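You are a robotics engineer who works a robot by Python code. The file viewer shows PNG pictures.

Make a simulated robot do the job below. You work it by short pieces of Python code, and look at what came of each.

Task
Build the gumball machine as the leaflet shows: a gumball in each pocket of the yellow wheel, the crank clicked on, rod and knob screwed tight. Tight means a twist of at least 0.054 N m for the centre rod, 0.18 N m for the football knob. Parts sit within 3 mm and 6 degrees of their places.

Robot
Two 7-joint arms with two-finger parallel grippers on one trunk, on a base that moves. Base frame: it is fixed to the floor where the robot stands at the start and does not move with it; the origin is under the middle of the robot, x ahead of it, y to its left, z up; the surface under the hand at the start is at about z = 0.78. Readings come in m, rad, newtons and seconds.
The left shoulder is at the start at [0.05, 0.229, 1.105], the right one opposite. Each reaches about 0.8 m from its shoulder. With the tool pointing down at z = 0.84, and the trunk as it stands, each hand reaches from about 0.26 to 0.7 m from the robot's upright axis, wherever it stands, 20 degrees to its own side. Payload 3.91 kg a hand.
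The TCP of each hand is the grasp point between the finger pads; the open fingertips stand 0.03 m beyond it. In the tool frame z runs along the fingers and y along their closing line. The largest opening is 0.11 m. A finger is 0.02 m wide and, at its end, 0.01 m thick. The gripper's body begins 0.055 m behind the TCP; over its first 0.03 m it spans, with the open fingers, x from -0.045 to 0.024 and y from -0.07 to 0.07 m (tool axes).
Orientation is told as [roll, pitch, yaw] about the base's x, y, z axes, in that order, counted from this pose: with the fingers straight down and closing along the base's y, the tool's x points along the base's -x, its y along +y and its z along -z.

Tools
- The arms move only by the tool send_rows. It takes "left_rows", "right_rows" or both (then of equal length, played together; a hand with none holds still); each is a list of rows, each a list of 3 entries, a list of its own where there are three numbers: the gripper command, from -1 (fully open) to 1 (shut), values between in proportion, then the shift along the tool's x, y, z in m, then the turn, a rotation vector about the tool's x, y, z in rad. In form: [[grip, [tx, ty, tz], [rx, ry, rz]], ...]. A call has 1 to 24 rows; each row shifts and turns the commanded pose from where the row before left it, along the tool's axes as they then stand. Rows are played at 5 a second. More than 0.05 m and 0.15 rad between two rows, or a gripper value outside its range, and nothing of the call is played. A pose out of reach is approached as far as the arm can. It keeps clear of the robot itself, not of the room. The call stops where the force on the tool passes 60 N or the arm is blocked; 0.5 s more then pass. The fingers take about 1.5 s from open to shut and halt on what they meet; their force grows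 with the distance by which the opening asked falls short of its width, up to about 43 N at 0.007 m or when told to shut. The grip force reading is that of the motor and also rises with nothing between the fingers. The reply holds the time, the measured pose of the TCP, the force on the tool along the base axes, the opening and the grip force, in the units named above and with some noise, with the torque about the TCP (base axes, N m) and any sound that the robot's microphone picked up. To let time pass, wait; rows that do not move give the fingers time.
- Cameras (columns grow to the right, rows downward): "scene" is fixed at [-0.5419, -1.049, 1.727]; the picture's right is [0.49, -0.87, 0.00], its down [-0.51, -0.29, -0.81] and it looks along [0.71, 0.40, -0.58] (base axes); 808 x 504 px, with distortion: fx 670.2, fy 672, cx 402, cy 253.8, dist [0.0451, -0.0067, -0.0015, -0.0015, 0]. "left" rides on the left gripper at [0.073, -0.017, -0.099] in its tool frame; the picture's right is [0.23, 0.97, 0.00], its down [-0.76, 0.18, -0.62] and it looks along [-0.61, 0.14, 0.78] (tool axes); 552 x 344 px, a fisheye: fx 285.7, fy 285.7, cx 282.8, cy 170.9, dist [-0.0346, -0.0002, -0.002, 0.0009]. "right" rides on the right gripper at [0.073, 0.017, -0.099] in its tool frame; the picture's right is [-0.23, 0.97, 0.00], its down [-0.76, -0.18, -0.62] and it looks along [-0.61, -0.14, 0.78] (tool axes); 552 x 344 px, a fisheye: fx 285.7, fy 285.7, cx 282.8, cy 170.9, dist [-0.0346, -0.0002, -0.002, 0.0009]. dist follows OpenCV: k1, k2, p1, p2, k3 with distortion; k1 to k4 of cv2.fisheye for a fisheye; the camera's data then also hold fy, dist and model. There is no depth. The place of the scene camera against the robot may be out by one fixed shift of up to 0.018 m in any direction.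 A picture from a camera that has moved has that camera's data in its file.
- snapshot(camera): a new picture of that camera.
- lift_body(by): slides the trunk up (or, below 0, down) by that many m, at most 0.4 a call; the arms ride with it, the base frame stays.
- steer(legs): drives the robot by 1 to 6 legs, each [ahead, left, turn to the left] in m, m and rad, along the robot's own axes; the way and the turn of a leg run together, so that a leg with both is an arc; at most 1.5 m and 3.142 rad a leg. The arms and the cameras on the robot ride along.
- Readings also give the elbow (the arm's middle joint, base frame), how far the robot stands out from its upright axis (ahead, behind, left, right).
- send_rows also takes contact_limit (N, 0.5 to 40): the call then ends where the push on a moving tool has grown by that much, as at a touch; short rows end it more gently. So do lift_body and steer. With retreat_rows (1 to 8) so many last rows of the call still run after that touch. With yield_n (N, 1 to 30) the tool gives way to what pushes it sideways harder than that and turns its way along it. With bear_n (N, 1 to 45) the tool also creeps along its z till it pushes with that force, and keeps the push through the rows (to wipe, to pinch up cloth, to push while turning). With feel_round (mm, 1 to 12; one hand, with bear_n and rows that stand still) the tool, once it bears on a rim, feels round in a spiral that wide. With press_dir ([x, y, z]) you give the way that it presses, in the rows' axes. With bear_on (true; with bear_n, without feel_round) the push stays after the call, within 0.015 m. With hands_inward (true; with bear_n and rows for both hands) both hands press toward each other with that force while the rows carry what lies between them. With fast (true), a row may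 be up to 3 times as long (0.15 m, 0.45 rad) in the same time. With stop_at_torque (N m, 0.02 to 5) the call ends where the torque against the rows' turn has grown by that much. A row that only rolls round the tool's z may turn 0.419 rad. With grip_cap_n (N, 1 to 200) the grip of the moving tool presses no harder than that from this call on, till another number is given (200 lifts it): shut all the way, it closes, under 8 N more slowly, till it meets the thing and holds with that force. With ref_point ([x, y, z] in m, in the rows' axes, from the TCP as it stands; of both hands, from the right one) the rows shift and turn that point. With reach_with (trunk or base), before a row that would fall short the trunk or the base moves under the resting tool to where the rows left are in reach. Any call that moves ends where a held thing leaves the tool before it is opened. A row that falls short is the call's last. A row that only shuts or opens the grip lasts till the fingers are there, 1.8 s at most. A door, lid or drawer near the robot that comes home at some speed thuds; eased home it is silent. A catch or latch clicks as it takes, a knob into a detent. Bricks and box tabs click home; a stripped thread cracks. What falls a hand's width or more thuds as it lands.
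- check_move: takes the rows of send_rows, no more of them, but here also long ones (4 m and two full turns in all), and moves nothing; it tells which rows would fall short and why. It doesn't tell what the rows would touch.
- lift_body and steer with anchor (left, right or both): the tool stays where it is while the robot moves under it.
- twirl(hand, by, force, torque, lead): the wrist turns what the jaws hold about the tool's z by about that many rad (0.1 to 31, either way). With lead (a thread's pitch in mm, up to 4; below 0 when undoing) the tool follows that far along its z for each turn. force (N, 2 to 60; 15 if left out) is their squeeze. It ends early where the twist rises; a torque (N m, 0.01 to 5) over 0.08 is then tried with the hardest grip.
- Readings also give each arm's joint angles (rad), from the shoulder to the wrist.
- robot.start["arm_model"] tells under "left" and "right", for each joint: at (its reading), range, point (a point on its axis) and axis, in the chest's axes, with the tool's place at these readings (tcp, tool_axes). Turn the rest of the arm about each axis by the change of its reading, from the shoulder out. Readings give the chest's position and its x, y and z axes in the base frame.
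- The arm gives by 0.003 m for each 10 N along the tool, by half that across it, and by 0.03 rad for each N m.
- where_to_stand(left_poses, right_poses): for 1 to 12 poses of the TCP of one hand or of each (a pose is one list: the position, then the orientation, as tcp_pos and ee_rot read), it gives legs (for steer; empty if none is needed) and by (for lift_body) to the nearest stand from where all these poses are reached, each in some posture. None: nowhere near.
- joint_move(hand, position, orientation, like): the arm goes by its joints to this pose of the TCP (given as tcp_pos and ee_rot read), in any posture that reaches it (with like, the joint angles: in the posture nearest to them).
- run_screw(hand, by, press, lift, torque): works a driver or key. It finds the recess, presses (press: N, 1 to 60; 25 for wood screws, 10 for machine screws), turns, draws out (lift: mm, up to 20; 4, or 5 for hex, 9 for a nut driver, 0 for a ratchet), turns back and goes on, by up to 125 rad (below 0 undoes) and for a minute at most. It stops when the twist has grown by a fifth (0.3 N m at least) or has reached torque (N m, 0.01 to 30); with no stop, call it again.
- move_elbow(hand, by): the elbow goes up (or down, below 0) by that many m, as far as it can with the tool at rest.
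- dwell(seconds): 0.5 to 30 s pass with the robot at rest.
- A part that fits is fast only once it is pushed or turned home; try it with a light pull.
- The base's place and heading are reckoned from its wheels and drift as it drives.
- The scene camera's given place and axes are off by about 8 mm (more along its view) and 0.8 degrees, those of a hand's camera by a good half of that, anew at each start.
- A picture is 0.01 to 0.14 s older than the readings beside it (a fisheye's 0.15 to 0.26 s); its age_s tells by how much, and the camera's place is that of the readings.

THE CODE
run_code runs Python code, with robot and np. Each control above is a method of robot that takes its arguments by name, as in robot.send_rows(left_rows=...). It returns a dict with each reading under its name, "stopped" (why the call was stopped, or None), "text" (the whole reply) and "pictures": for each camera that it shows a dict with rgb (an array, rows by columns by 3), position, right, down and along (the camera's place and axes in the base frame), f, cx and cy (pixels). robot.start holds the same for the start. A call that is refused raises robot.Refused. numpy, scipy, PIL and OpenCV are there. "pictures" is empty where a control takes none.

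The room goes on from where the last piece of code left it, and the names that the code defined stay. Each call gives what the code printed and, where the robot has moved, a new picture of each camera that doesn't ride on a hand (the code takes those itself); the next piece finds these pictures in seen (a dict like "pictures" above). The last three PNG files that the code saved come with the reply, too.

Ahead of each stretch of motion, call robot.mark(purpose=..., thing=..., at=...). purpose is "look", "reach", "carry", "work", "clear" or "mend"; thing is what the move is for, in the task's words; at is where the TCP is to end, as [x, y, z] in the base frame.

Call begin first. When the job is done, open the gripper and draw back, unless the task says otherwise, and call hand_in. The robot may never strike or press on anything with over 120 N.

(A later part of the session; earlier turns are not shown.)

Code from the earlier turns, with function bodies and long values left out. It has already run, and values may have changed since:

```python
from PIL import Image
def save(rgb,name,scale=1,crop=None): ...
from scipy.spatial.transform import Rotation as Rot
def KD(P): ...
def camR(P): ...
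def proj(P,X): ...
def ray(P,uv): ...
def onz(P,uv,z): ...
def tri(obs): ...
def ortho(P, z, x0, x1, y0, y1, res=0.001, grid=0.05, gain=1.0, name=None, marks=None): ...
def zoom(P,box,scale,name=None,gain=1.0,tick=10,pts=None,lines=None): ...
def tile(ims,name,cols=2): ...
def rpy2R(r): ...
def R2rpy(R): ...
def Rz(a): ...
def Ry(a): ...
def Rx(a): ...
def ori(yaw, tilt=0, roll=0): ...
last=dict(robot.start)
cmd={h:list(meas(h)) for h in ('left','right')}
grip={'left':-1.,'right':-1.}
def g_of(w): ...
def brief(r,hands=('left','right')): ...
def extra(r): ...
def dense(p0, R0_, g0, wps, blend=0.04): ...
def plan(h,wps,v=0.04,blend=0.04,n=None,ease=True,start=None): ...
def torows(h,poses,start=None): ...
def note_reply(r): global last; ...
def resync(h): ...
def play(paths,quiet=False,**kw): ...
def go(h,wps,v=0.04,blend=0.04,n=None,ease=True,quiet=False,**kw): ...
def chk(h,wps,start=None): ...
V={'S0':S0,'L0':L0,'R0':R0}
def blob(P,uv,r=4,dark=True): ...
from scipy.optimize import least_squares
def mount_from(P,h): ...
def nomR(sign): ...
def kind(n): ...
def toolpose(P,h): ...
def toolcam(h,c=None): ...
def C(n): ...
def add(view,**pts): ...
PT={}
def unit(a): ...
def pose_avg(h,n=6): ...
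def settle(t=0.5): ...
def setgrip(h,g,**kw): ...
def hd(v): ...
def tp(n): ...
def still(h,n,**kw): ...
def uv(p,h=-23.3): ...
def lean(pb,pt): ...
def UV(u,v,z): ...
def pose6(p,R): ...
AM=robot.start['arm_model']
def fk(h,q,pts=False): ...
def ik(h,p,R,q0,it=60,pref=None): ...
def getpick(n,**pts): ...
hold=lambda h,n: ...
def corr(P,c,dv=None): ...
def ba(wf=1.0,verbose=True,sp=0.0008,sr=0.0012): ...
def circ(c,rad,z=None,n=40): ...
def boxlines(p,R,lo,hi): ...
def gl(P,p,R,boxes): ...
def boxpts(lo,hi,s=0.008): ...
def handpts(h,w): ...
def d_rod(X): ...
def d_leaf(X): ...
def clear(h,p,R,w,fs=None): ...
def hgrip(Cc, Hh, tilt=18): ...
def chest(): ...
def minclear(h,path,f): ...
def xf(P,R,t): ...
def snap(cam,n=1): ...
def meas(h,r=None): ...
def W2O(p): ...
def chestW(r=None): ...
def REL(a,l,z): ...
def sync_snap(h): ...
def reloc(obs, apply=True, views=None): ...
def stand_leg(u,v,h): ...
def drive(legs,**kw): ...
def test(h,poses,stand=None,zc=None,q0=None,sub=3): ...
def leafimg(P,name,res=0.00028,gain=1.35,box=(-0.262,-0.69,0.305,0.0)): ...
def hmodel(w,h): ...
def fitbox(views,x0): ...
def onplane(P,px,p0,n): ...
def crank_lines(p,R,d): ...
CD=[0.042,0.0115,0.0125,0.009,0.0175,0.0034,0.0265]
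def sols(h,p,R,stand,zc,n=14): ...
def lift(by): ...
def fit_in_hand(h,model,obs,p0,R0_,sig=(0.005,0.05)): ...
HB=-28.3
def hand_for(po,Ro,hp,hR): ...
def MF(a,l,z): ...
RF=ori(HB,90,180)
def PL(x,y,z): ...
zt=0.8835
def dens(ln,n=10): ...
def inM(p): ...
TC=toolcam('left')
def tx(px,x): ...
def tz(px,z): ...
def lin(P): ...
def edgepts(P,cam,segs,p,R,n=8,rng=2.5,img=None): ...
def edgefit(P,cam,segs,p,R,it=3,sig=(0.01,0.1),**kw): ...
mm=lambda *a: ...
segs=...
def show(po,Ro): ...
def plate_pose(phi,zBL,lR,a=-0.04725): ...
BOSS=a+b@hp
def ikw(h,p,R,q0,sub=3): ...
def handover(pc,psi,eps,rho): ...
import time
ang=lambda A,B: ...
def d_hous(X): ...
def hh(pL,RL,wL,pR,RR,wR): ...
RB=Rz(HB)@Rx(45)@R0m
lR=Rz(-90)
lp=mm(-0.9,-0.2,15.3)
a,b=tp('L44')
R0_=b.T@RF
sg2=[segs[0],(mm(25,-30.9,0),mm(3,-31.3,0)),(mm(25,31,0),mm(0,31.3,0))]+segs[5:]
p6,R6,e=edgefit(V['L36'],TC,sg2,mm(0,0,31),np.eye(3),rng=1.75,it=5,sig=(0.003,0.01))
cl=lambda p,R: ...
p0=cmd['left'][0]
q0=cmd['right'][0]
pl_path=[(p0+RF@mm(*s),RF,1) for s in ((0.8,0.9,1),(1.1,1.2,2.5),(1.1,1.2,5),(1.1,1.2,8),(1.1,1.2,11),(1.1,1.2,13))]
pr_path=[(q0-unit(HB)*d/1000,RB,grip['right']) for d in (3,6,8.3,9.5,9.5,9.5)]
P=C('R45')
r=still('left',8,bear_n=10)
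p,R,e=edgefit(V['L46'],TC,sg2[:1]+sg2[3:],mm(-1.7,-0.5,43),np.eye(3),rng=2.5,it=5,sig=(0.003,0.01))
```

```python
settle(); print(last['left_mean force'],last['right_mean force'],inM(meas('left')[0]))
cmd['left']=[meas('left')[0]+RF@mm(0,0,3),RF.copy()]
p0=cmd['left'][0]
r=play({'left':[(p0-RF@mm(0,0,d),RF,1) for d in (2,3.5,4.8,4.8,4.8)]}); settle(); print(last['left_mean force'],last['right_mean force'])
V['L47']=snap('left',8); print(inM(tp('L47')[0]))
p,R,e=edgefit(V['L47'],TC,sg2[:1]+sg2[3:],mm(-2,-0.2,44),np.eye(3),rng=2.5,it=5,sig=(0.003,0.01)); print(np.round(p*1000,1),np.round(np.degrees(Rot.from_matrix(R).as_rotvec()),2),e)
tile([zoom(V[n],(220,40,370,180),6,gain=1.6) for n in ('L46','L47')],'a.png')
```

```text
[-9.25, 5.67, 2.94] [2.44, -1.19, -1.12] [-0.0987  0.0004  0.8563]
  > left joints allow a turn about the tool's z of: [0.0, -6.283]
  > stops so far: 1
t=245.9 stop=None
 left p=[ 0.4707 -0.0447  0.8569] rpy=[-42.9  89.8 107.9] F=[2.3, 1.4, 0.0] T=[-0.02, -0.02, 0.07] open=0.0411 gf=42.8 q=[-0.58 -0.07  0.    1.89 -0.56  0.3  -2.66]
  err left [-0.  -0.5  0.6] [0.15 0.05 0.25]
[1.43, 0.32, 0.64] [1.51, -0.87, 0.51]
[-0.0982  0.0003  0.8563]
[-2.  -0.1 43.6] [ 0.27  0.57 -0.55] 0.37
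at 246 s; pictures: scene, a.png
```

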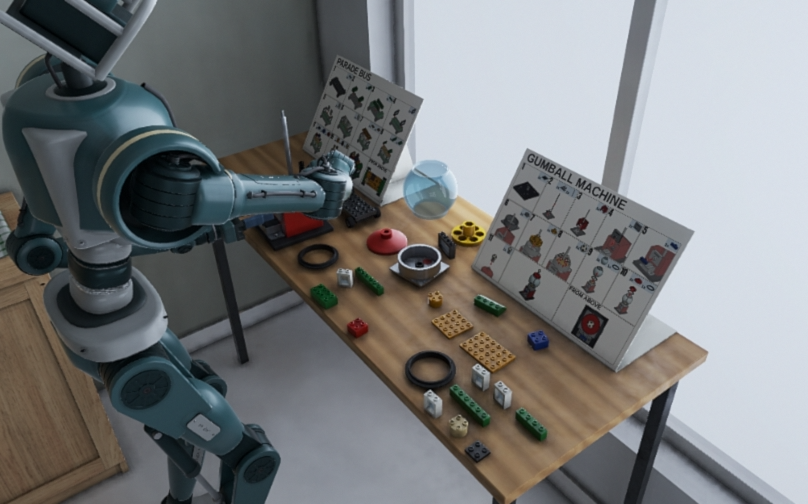

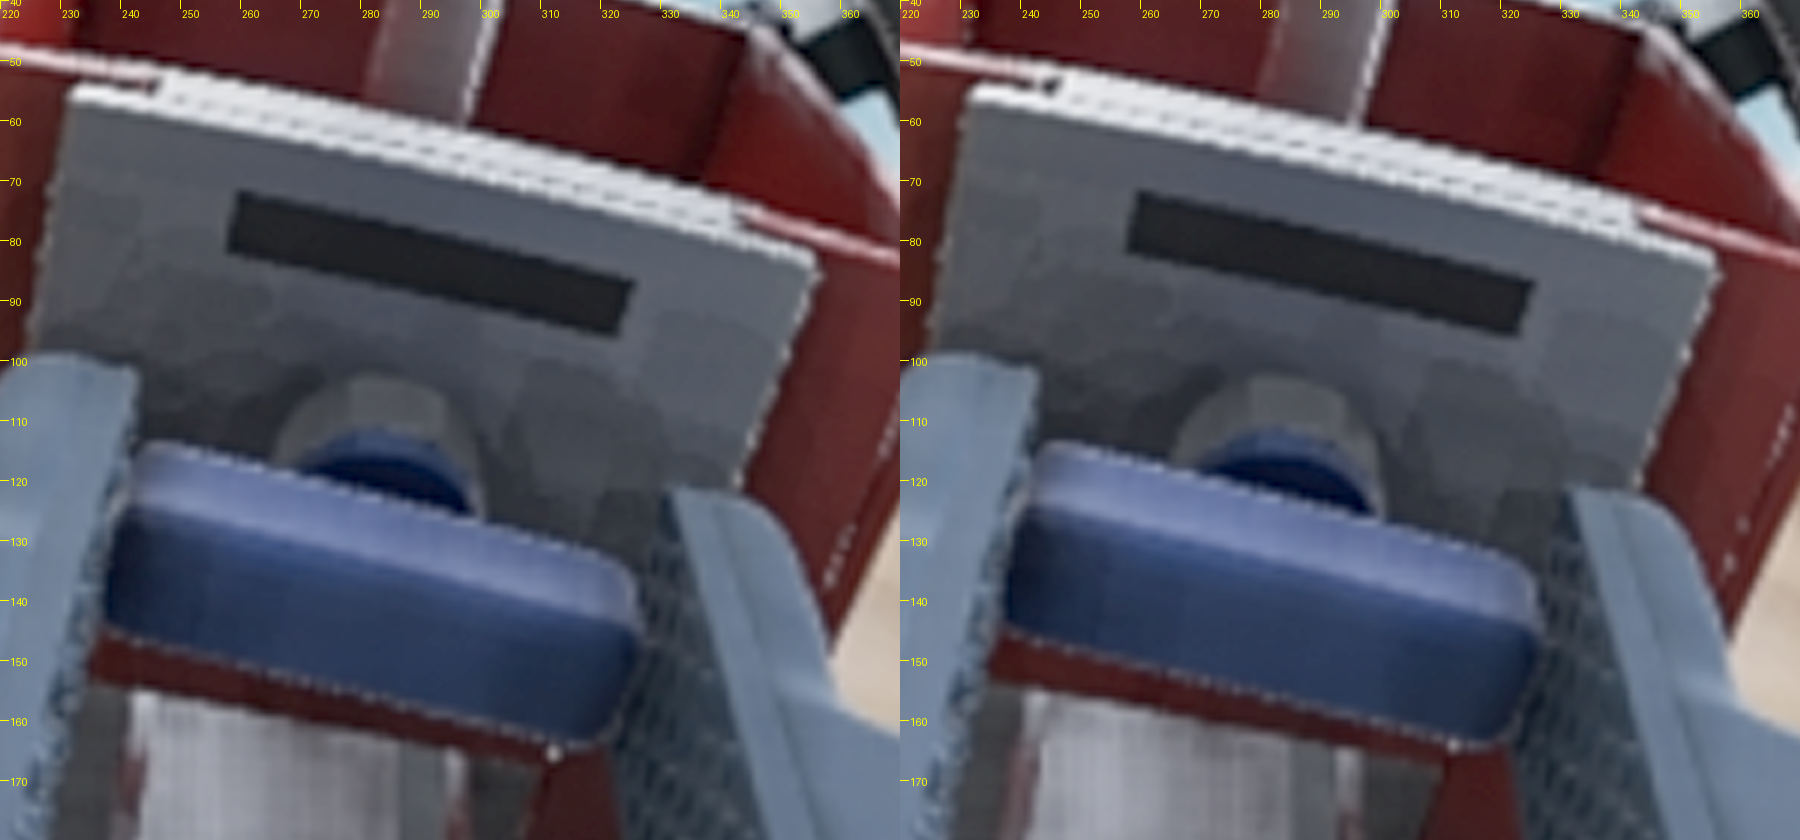

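```python
print({k:np.round(v,4) for k,v in PT.items()})
print(list(V.keys()))
H0=np.array([0.553,-0.45,0.81])
def where(X,minang=None):
    out=[]
    for n in V:
        try: P=C(n)
        except Exception: continue
        px=proj(P,X)[0]; d=np.linalg.norm(X-P['position']); h_,w_=P['rgb'].shape[:2]
        if 15<px[0]<w_-15 and 15<px[1]<h_-15 and (X-P['position'])@P['along']>0: out.append((round(d/P['f']*1000,2),n,np.round(px)))
    return sorted(out,key=lambda x:x[0])
print(where(H0)[:14]); print(where(PT['hub'])[:10])
```

```text
{'hA': array([ 0.3719, -0.4582,  0.7842]), 'hB': array([ 0.4323, -0.4777,  0.7848]), 'eAf': array([ 0.3697, -0.4389,  0.7826]), 'eAr': array([ 0.3586, -0.4729,  0.7832]), 'eBf': array([ 0.4457, -0.4636,  0.7843]), 'eBr': array([ 0.4344, -0.4972,  0.7845]), 'wA': array([ 0.3694, -0.5154,  0.8047]), 'wB': array([ 0.4002, -0.5264,  0.804 ]), 'ra': array([ 0.3083, -0.4335,  0.8031]), 'rb': array([ 0.2932, -0.4283,  0.8029]), 'rc': array([ 0.3024, -0.4486,  0.8024]), 'rd': array([ 0.2875, -0.4434,  0.803 ]), 'hopNR': array([ 0.4799, -0.4883,  0.7918]), 'o1': array([ 0.3936, -0.5586,  0.7858]), 'o2': array([ 0.3656, -0.6156,  0.7854]), 'leaf': array([ 0.606 , -0.5527,  0.7835]), 'hopNL': array([ 0.5041, -0.3912,  0.7895]), 'lid': array([ 0.599 , -0.3277,  0.8162]), 'hopFL': array([ 0.6   , -0.4136,  0.7929]), 'pinR': array([ 0.4777, -0.0822,  0.8003]), 'pinL': array([ 0.5077, -0.0262,  0.8008]), 'pFR': array([ 0.501 , -0.1045,  0.7978]), 'pFL': array([ 0.5394, -0.0332,  0.7972]), 'pBR': array([ 0.5719, -0.143 ,  0.7979]), 'cFR': array([ 0.5828, -0.1809,  0.7893]), 'cNL': array([0.5076, 0.0171, 0.7887]), 'cFL': array([ 0.6463, -0.0589,  0.7922]), 'knob': array([0.6878, 0.0309, 0.8127]), 'g1': array([0.6183, 0.2644, 0.7934]), 'g2': array([0.6355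, 0.3009, 0.7935]), 'g4': array([0.6545, 0.2471, 0.7934]), 'g5': array([0.6722, 0.2838, 0.7932]), 'g6': array([0.6886, 0.3192, 0.795 ]), 'y1': array([ 0.4528, -0.5276,  0.8012]), 'y2': array([ 0.466 , -0.5377,  0.8001]), 'y3': array([ 0.4564, -0.5504,  0.8008]), 'pBL': array([ 0.6097, -0.072 ,  0.7979]), 'stud': array([ 0.5553, -0.0876,  0.8238]), 'boss': array([ 0.5554, -0.0879,  0.8117]), 'cpA': array([0.7621, 0.1583, 0.7901]), 'cpB': array([0.7206, 0.1332, 0.7911]), 'cpC': array([0.6866, 0.188 , 0.7902]), 'cpD': array([0.7281, 0.2132, 0.7903]), 'cpH': array([0.7209, 0.1706, 0.8002]), 's1': array([ 0.6722, -0.2388,  0.8171]), 's2': array([ 0.6296, -0.2187,  0.8173]), 's3': array([ 0.7306, -0.1095,  0.8198]), 's4': array([ 0.6764, -0.1194,  0.8178]), 'chNR': array([ 0.6196, -0.2225,  0.8136]), 'hub': array([ 0.7186, -0.4925,  0.8212]), 'bus': array([ 0.737 , -0.2225,  0.7851])}
['S0', 'L0', 'R0', 'R1', 'S1', 'R2', 'S2', 'R3', 'S3', 'R4', 'R5', 'S5', 'L5', 'R6', 'R7', 'R8', 'R9', 'S9', 'L9', 'R10', 'S10', 'L10', 'R11', 'S11', 'L11', 'L12', 'L13', 'L14', 'R15', 'S15', 'L15', 'R16', 'R17', 'L17', 'S17', 'L18', 'R18', 'L19', 'R19', 'L20', 'R20', 'S20', 'L21', 'R21', 'L22', 'L23', 'R23', 'L24', 'L25', 'R25', 'R26', 'R27', 'L28', 'R28', 'S28', 'L29', 'R29', 'S29', 'L30', 'R30', 'L31', 'R31', 'L32', 'L33', 'R33', 'S33', 'L34', 'R34', 'S34', 'L35', 'R35', 'L36', 'R36', 'L37', 'R37', 'L38', 'R38', 'L39', 'R39', 'L40', 'R40', 'L41', 'L42', 'R42', 'L43', 'R43', 'L44', 'R44', 'L45', 'R45', 'L46', 'R46', 'L47']
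[(np.float64(1.15), 'R1', array([410., 136.])), (np.float64(1.19), 'R28', array([157.,  92.])), (np.float64(1.19), 'R29', array([157.,  92.])), (np.float64(1.19), 'R30', array([157.,  92.])), (np.float64(1.19), 'R31', array([157.,  92.])), (np.float64(1.19), 'R33', array([157.,  92.])), (np.float64(1.19), 'R34', array([157.,  92.])), (np.float64(1.19), 'R35', array([157.,  92.])), (np.float64(1.19), 'R36', array([157.,  92.])), (np.float64(1.19), 'R37', array([157.,  92.])), (np.float64(1.19), 'R38', array([157.,  92.])), (np.float64(1.19), 'R39', array([157.,  92.])), (np.float64(1.44), 'R5', array([149., 284.])), (np.float64(1.48), 'R11', array([221.,  66.]))]
[(np.float64(1.42), 'L22', array([514.,  99.])), (np.float64(1.56), 'L25', array([144.,  47.])), (np.float64(1.57), 'R1', array([476., 200.])), (np.float64(1.7), 'R11', array([249., 163.])), (np.float64(1.71), 'R28', array([158., 155.])), (np.float64(1.71), 'R29', array([158., 155.])), (np.float64(1.71), 'R30', array([158., 155.])), (np.float64(1.71), 'R31', array([158., 155.])), (np.float64(1.71), 'R33', array([158., 156.])), (np.float64(1.71), 'R34', array([158., 156.]))]
at 246 s; pictures: none, as the robot has not moved
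```

```python
def avgV(ns):
    P=dict(C(ns[0])); P['rgb']=np.mean([V[n]['rgb'].astype(float) for n in ns],0).astype(np.uint8); return P
PA=avgV(['R34','R35','R36','R37','R38','R39','R33'])
tile([zoom(PA,(100,30,220,170),7,gain=1.2),zoom(C('R1'),(355,80,515,235),6,gain=1.2)],'a.png')
tile([zoom(C('R11'),(170,20,300,190),6,gain=1.2),zoom(C('R5'),(95,225,205,340),8,gain=1.2)],'b.png')
import glob; print(sorted(glob.glob('*.png')))
```

```text
['a.png', 'b.png', 'c.png', 'l.png', 'leaf.png', 'o_l.png', 'o_r.png', 'o_s.png', 'r.png', 's.png', 's1.png', 's2.png']
at 246 s; pictures: a.png, b.png
```

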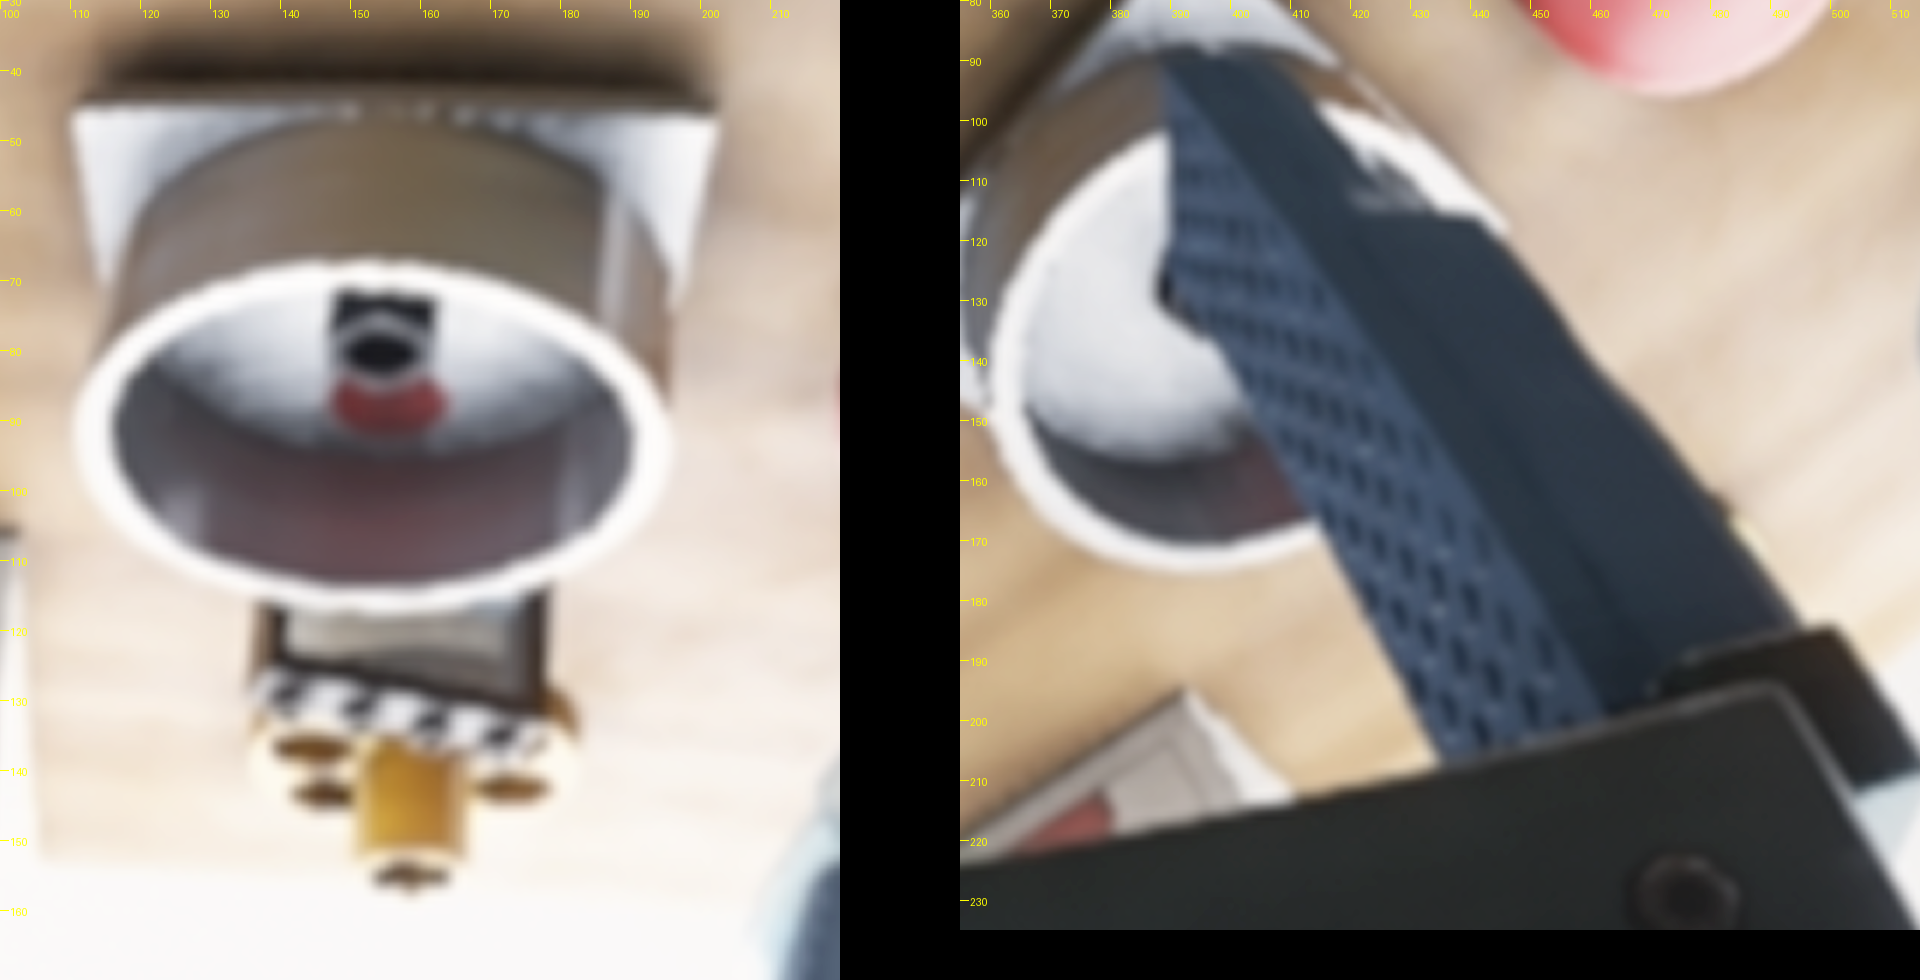

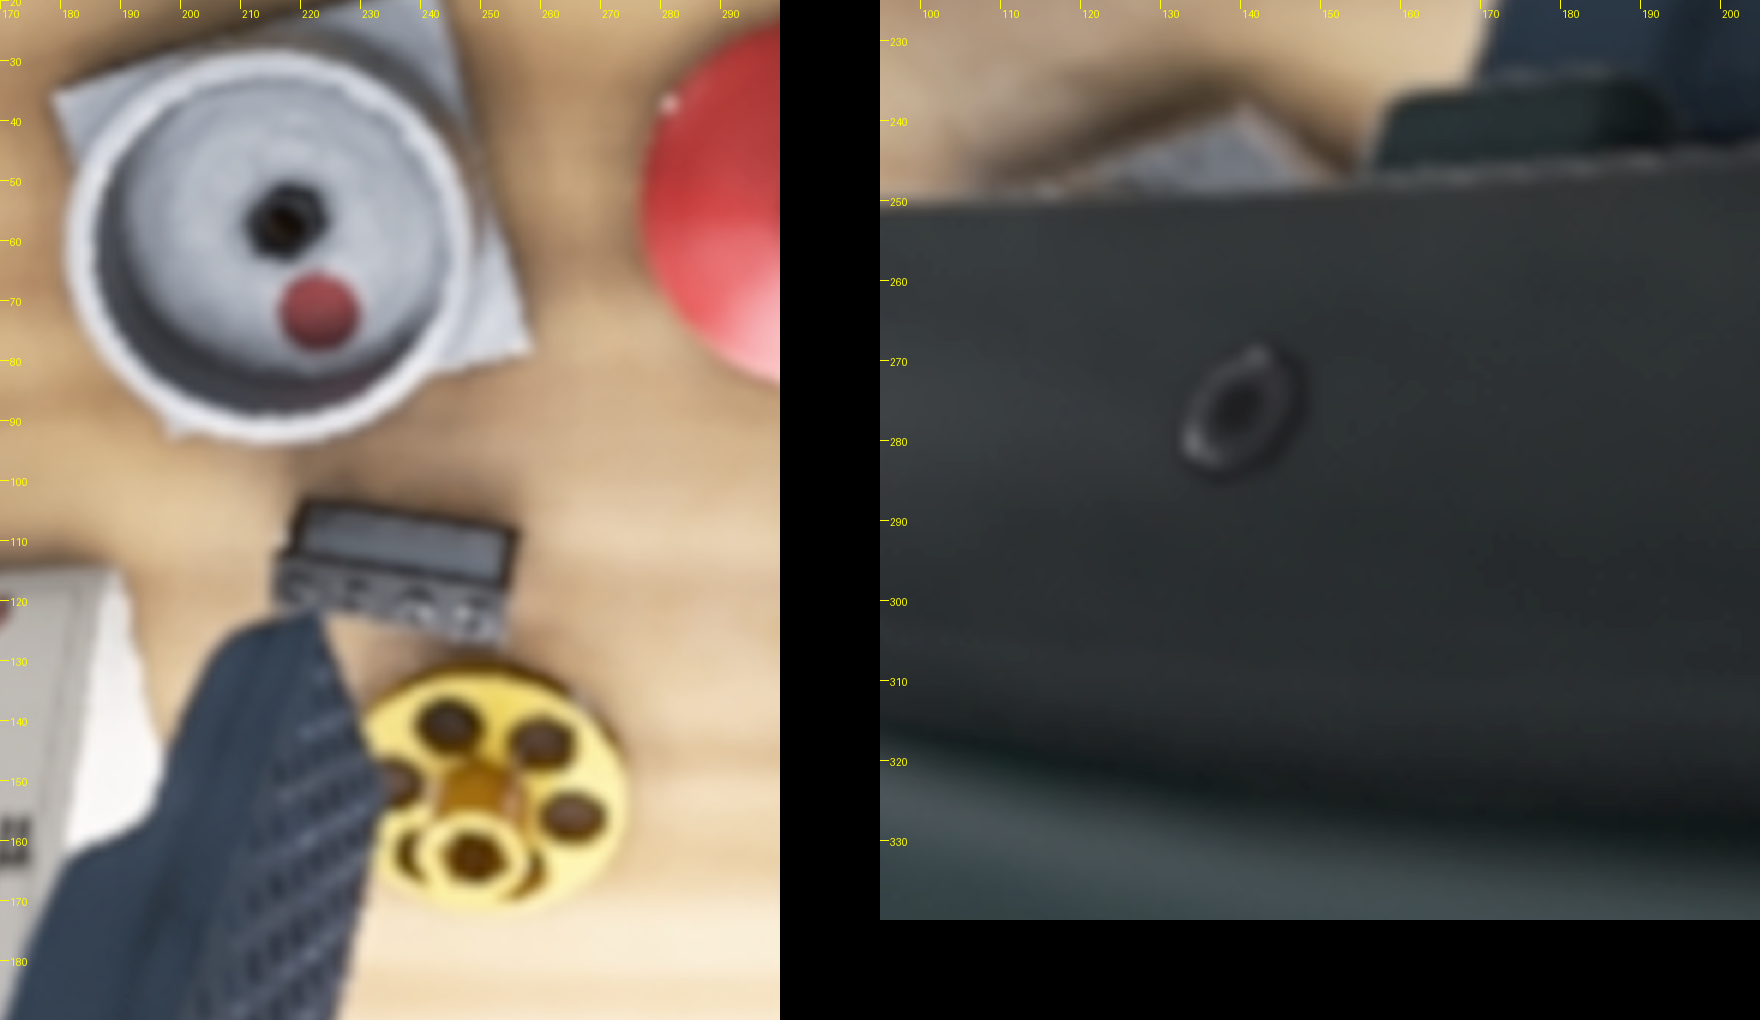

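View /leaf.png

```text
The path /leaf.png does not exist. Please provide a valid path.
```

```python
import os; print(os.getcwd())
LC=UV(0.776+0.5*0.1,-0.475,0.78+0.866*0.1); print(where(LC)[:12])
Image.open('leaf.png').save('a.png'); print(Image.open('leaf.png').size)
```

```text
/workdir/runs/start0
[(np.float64(0.74), 'L22', array([276.,  17.])), (np.float64(1.32), 'R2', array([529., 259.])), (np.float64(1.35), 'L24', array([489., 263.])), (np.float64(1.46), 'L23', array([463., 221.])), (np.float64(1.62), 'L21', array([229., 107.])), (np.float64(1.75), 'R1', array([316., 309.])), (np.float64(1.99), 'R11', array([ 87., 171.])), (np.float64(2.15), 'S0', array([557., 273.])), (np.float64(2.15), 'S1', array([557., 273.])), (np.float64(2.15), 'S2', array([557., 273.])), (np.float64(2.15), 'S3', array([557., 273.])), (np.float64(2.15), 'S5', array([557., 273.]))]
(1500, 1100)
at 246 s; pictures: a.png
```

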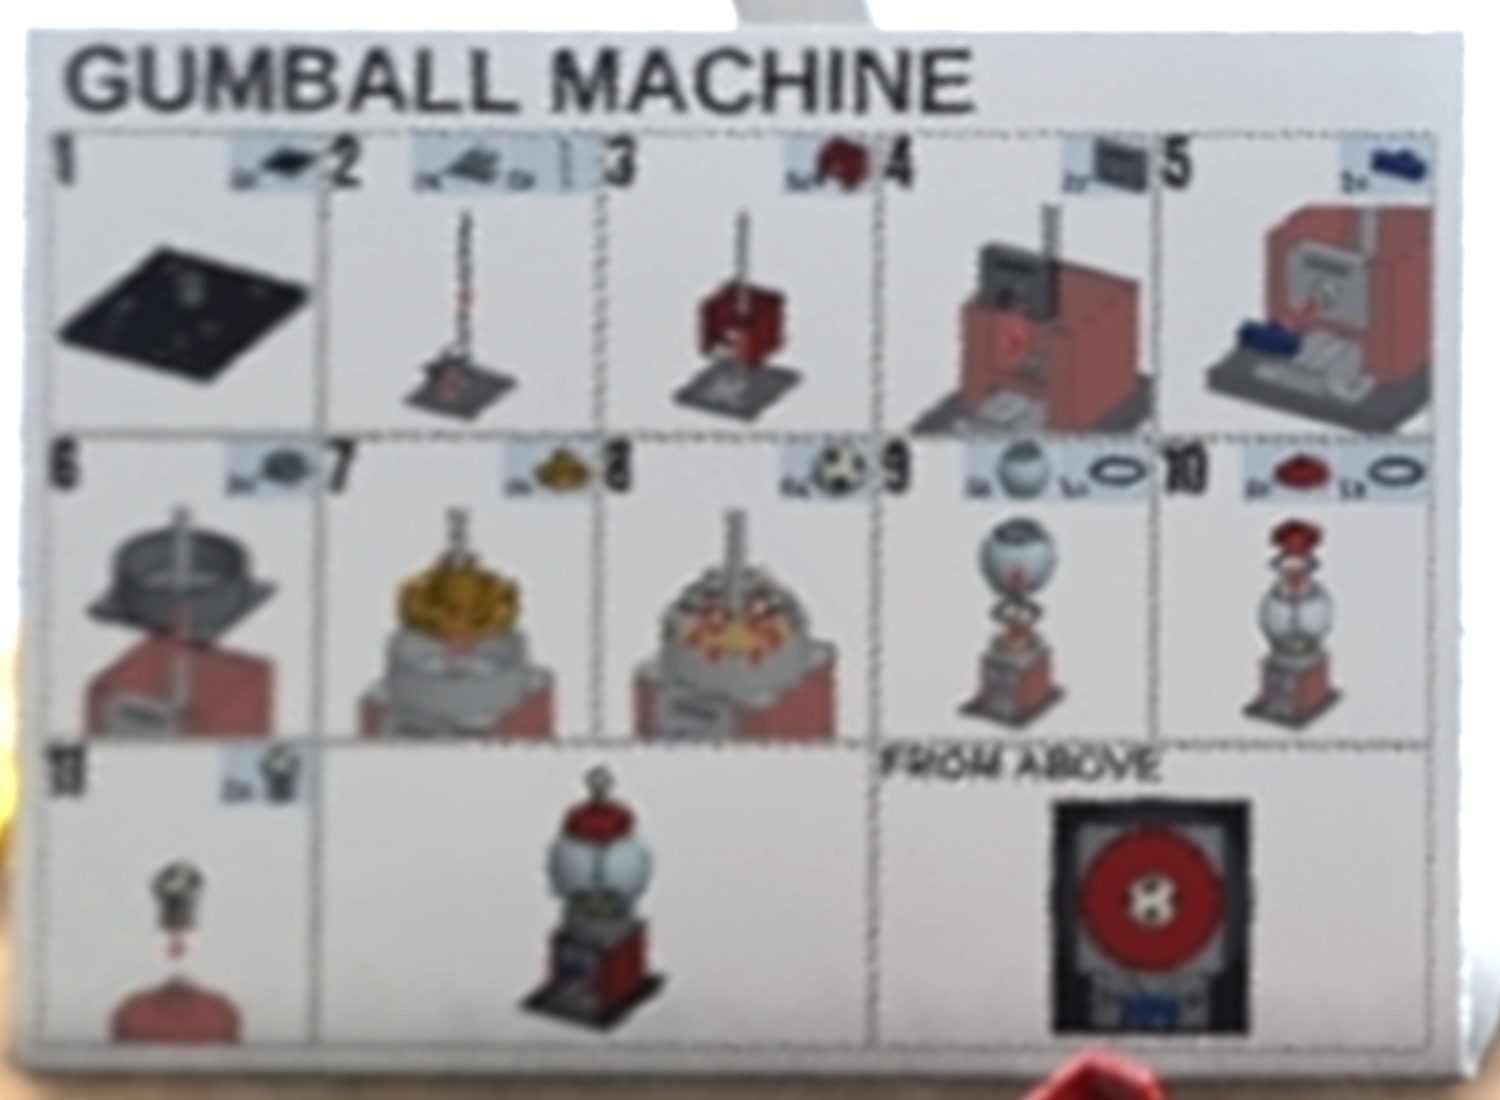

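```python
for n,nm in (('L22','a.png'),('L24','b.png'),('L23','c.png')):
    leafimg(C(n),nm,res=0.00022,gain=1.35,box=(-0.262,-0.69,0.19,0.0))
```

```text
at 246 s; pictures: a.png, b.png, c.png
```

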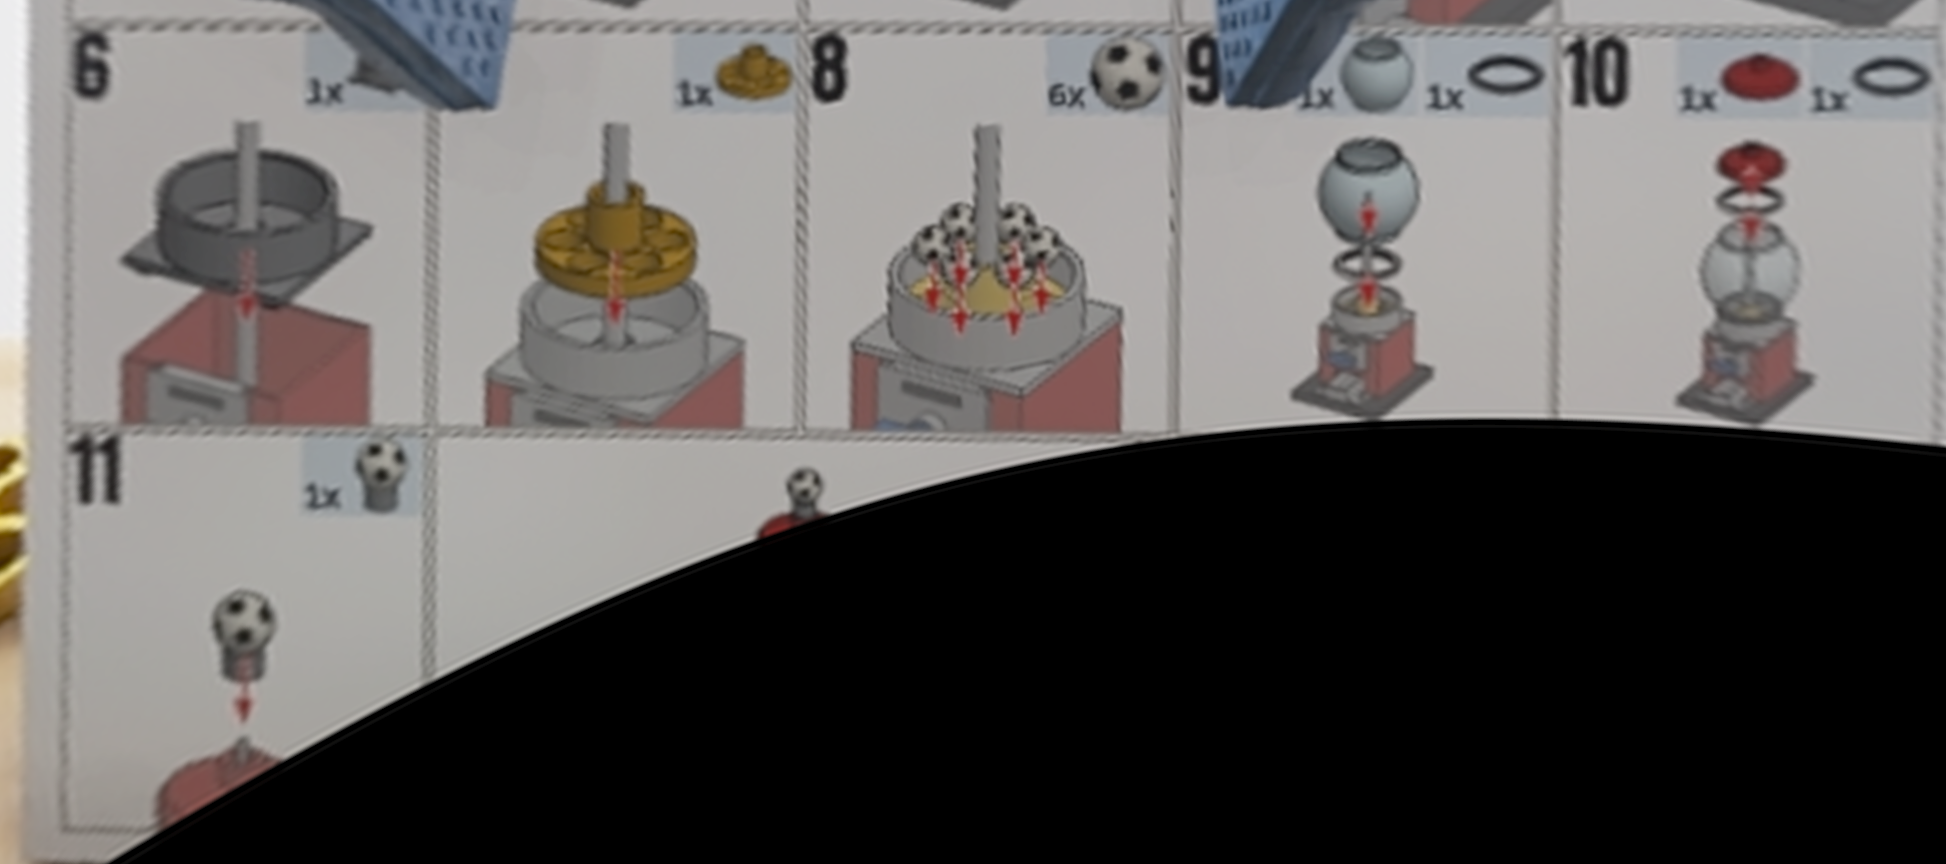

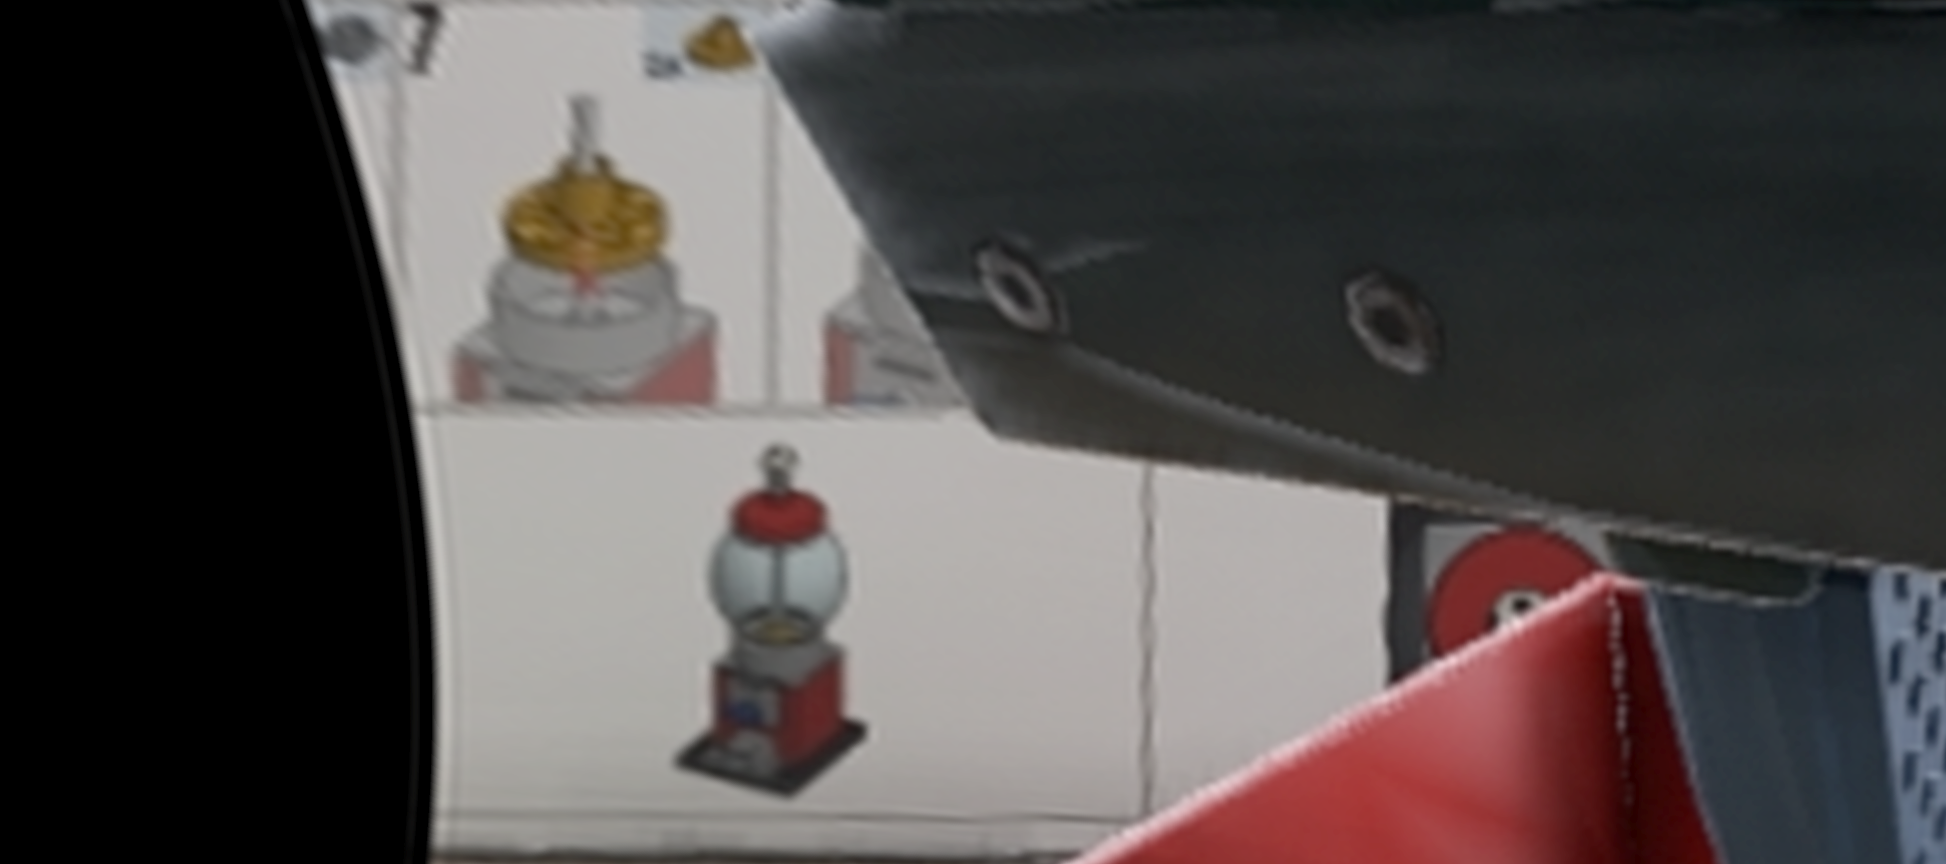

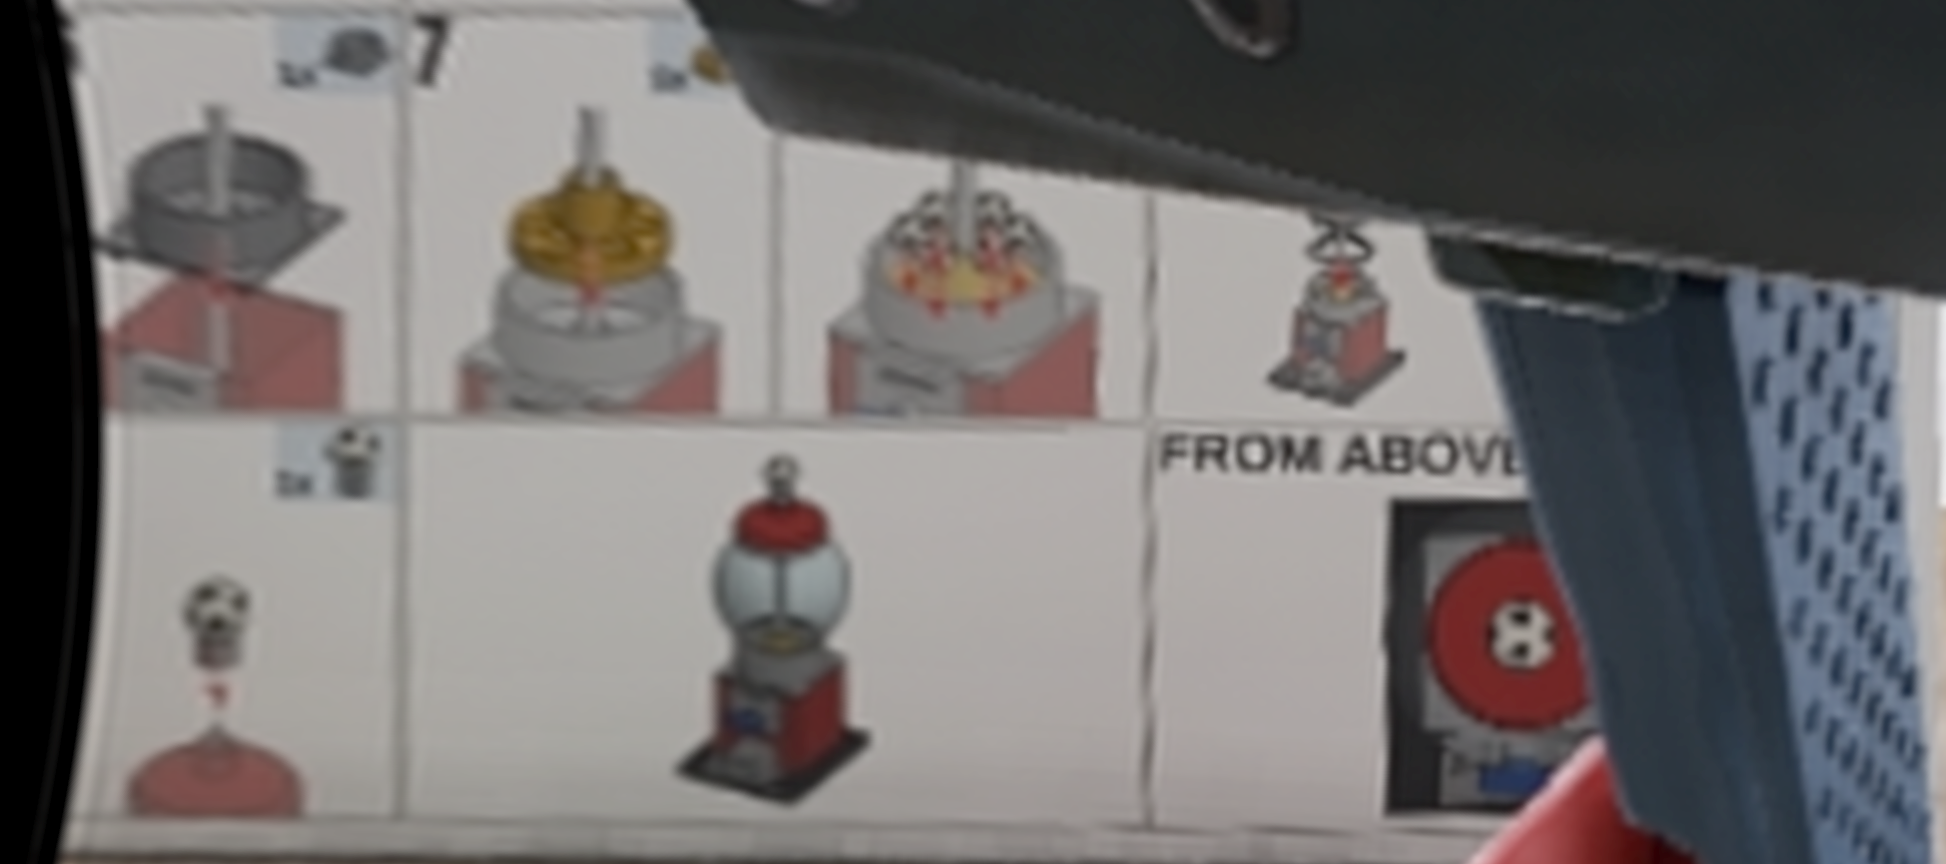

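```python
P11=C('R11')
def circ_res(P,px,c,rad):
    X=onz(P,px,c[2]); return (np.linalg.norm(X[:,:2]-c[:2],axis=1)-rad)/ (np.linalg.norm(c-P['position'])/P['f'])
def f(x):
    cx_,cy_,yaw,hs,zf,zr,Ro_,Ri_,zc_=x; Rm=Rz(np.degrees(yaw)); c=np.array([cx_,cy_,0])
    cor=lambda i,j: c+Rm@[i*hs,j*hs,zf]
    r=[(proj(PA,[cor(-1,-1),cor(-1,1),c+[0,0,zc_]])-[(110.5,46),(202.5,47),(154.3,80.5)]).ravel(),
       (proj(P11,[cor(-1,-1),cor(1,1),cor(1,-1),c+[0,0,zc_]])-[(178.5,35.5),(258.5,78.5),(198,93),(217.5,57.5)]).ravel()]
    cr=c+[0,0,zr]
    r+=[circ_res(PA,[(110.7,91),(195.8,94),(155,67.7),(153,117)],cr,Ro_),circ_res(PA,[(116,91),(190.5,94),(155,71.3),(153,113.3)],cr,Ri_),
        circ_res(P11,[(181,61),(248.5,61),(215,28.2),(215,93.5)],cr,Ro_),circ_res(P11,[(185.7,61),(244.3,61),(215,32),(215,89)],cr,Ri_)]
    return np.concatenate(r)
s=least_squares(f,[0.553,-0.45,np.radians(-13.5),0.05,0.791,0.825,0.048,0.043,0.805],x_scale=0.001); print(np.round(s.x,4),np.degrees(s.x[2]),np.round(s.fun,1))
HX=s.x; print('spot',tri([(PA,(155.3,87.8)),(P11,(223.2,72))]))
print('wheel hub top',tri([(PA,(158.5,154.8)),(P11,(249,163))]))
print('pockets',np.round(onz(P11,[(245,141),(260.3,144),(265.5,156),(235,150.5)],0.792),4))
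```

```text
[ 0.5399 -0.451  -0.2354  0.0497  0.7932  0.8219  0.0492  0.0426  0.8019] -13.484666613941897 [-0.5 -0.2  0.6  0.4  0.1 -0.1  0.2  0.4 -0.2 -0.2  0.4 -0.4 -0.5  0.3 -0.2 -0.3 -0.8  0.9  0.2  0.3  0.1 -1.5  0.2 -0.2  0.1  0.5 -0.2  0.4  0.9  0.1]
spot (array([ 0.5658, -0.4572,  0.7937]), [array([ 0.1, -0. ]), array([-0.1,  0. ])])
wheel hub top (array([ 0.7193, -0.4925,  0.8197]), [array([-0.2,  0.1]), array([ 0.2, -0.1])])
pockets [[ 0.6918 -0.4887  0.792 ]
 [ 0.7088 -0.4676  0.792 ]
 [ 0.7355 -0.4712  0.792 ]
 [ 0.7015 -0.5148  0.792 ]]
at 246 s; pictures: none, as the robot has not moved
```

```python
HC=np.array([0.5399,-0.451,0.7932]); HY=-13.5   # flange top centre; red spot heading
def pinch(c,head,tilt,roll,side,zt_=0.010,rad=0.046):
    R=ori(head,tilt,roll); tip=c+side*rad*R[:,1]+[0,0,zt_]
    return tip-0.030*R[:,2],R
def centre(c,head,tilt,roll,side=0):
    R=ori(head,tilt,roll); return c+[0,0,0.019]-0.012*R[:,2],R
def chain(h,poses,stand,zc,q0,sub=4):
    c=UV(stand[0],stand[1],zc); Rb=Rz(stand[2]); q=np.array(q0,float); rg=np.array(AM[h]['range']); p0,R0_=fk(h,q); out=[]
    for w in poses:
        cc=c.copy()
        if len(w)>2 and w[2]: cc[2]=w[2]
        p1=Rb.T@(w[0]-cc); R1=Rb.T@w[1]; rv=Rot.from_matrix(R0_.T@R1).as_rotvec()
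        for s_ in np.linspace(0,1,sub+1)[1:]: q,e,a=ik(h,p0+(p1-p0)*s_,R0_@Rot.from_rotvec(rv*s_).as_matrix(),q,it=5 if s_<1 else 20)
        p0,R0_=p1,R1; out.append((q.copy(),e*1000+a*3,np.minimum(q-rg[:,0],rg[:,1]-q).min(),uv(Rb@fk(h,q,True)[2][3]+cc)[0]))
    return out
for roll,side in ((180,1),(180,-1),(0,1)):
    for tilt in (28,33):
        p,R=pinch(MF(0,0,0.8875),60,tilt,roll,side); print(roll,side,tilt,end=' '); clear('right',p,R,0.02,{'rod':d_rod})
qR=np.array(last['right_joint angles']); t0=time.time()
for stand in ((0.18,-0.06,-22),):
  for hp_ in (20,50,80,110,140):
    for turn in (165.2,-194.8):
      P0=pinch(HC,hp_-turn,30,180,1); Pm=pinch((HC+MF(0,0,0))/2*[1,1,0]+[0,0,1.12],hp_-turn/2,30,180,1); P1=pinch(MF(0,0,1.125),hp_,30,180,1); P2=pinch(MF(0,0,0.8875),hp_,30,180,1)
      best=[]
      for q0 in ([1.5,0.9,-1.8,1.6,-1.2,1.0,-2.4],[1.5,0.9,-1.8,1.6,-1.2,1.0,0],[1.5,0.9,-1.8,1.6,-1.2,1.0,2.4]):
        o=chain('right',[P1,P2],stand,1.225,q0)+chain('right',[P1,Pm,P0],stand,1.225,q0)[1:]
        best.append((sum(x[1] for x in o)-min(x[2] for x in o),o))
      o=min(best,key=lambda x:x[0])[1]
      print(stand,hp_,turn,' | '.join('%s %.0f'%(np.round(x[0],1),x[1]) for x in o),'m %.2f'%min(x[2] for x in o))
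print(time.time()-t0)
```

```text
180 1 28  | rod: body 13 block 58 cam 39 fing 15 wrist 36
180 1 33  | rod: body 20 block 64 cam 39 fing 16 wrist 45
180 -1 28  | rod: body 13 block 58 cam 5 fing 15 wrist 36
180 -1 33  | rod: body 20 block 64 cam 5 fing 16 wrist 45
0 1 28  | rod: body 13 block 22 cam 89 fing 15 wrist 36
0 1 33  | rod: body 20 block 23 cam 98 fing 16 wrist 45
(0.18, -0.06, -22) 20 165.2 [ 2.   0.  -1.7  1.7 -1.6  1.1  1.1] 0 | [ 1.6 -0.1 -2.   1.7 -2.2  1.   1.3] 0 | [ 2.3  0.1 -1.9  1.8 -1.3  1.6  2.3] 0 | [ 1.5 -0.  -2.3  1.  -1.3  1.4  3. ] 20 m 0.02
(0.18, -0.06, -22) 20 -194.8 [ 2.   0.  -1.7  1.7 -1.6  1.1  1.1] 0 | [ 1.6 -0.1 -2.   1.7 -2.2  1.   1.3] 0 | [ 1.7  0.1 -1.5  1.1 -1.   1.7 -1.4] 0 | [ 1.3  0.1 -2.   1.  -1.6  1.6 -3. ] 30 m 0.02
(0.18, -0.06, -22) 50 165.2 [ 1.9  0.1 -1.6  1.6 -1.4  1.1  0.3] 0 | [ 1.5  0.  -1.9  1.5 -1.9  0.8  0.4] 0 | [ 2.2  0.3 -1.8  2.  -1.6  1.4  1.9] 0 | [ 1.4  0.2 -2.1  1.4 -1.8  1.5  2.9] 0 m 0.09
(0.18, -0.06, -22) 50 -194.8 [ 2.   0.  -1.7  1.6 -1.2  0.9  0.3] 0 | [ 1.6 -0.  -2.   1.5 -1.8  0.6  0.5] 0 | [ 1.8 -0.1 -1.6  0.8 -0.9  1.9 -1.9] 0 | [ 1.5  0.1 -2.3  1.4 -1.6  1.4 -3. ] 64 m 0.02
(0.18, -0.06, -22) 80 165.2 [ 1.8 -0.1 -1.5  1.3 -1.2  1.2 -0.5] 0 | [ 1.4 -0.1 -1.7  1.2 -1.5  0.9 -0.6] 0 | [ 2.1  0.5 -1.8  2.1 -1.6  1.2  1.3] 0 | [ 1.3  0.4 -2.   1.6 -2.2  1.5  2.6] 0 m 0.33
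(0.18, -0.06, -22) 80 -194.8 [ 1.9 -0.1 -1.7  1.3 -1.   1.1 -0.5] 0 | [ 1.4 -0.1 -1.9  1.2 -1.3  0.8 -0.6] 0 | [ 1.9 -0.2 -1.8  0.8 -0.8  2.  -2.4] 3 | [ 1.7  0.  -2.5  1.6 -1.7  1.  -3. ] 126 m 0.02
(0.18, -0.06, -22) 110 165.2 [ 1.8 -0.3 -1.5  0.8 -1.   1.5 -1.1] 0 | [ 1.3 -0.3 -1.7  0.8 -1.2  1.2 -1.3] 0 | [ 2.   0.6 -1.8  1.9 -1.5  1.   0.5] 0 | [ 1.3  0.6 -2.1  1.8 -2.5  1.3  2.2] 0 m 0.09
(0.18, -0.06, -22) 110 -194.8 [ 1.8 -0.3 -1.6  0.8 -0.8  1.4 -1.2] 0 | [ 1.4 -0.3 -1.8  0.8 -1.1  1.2 -1.4] 0 | [ 2.  -0.3 -1.9  1.  -0.9  2.  -2.8] 4 | [ 2.  -0.3 -2.5  1.9 -1.7  0.4 -3. ] 361 m 0.02
(0.18, -0.06, -22) 140 165.2 [ 1.8 -0.4 -1.5  0.5 -0.9  1.8 -1.7] 88 | [ 1.3 -0.4 -1.7  0.3 -1.2  1.5 -1.9] 160 | [ 1.9  0.5 -1.7  1.7 -1.1  1.1 -0.3] 0 | [ 1.3  0.8 -2.   1.8 -2.6  1.   1.6] 0 m 0.02
(0.18, -0.06, -22) 140 -194.8 [ 1.8 -0.4 -1.5  0.5 -0.9  1.8 -1.7] 88 | [ 1.3 -0.4 -1.7  0.3 -1.2  1.5 -1.9] 160 | [ 1.9 -0.2 -1.7  1.2 -1.2  2.  -3. ] 40 | [ 2.1 -0.  -2.5  2.1 -2.8  0.4 -3. ] 372 m 0.02
3.0503299236297607
at 246 s; pictures: none, as the robot has not moved
```

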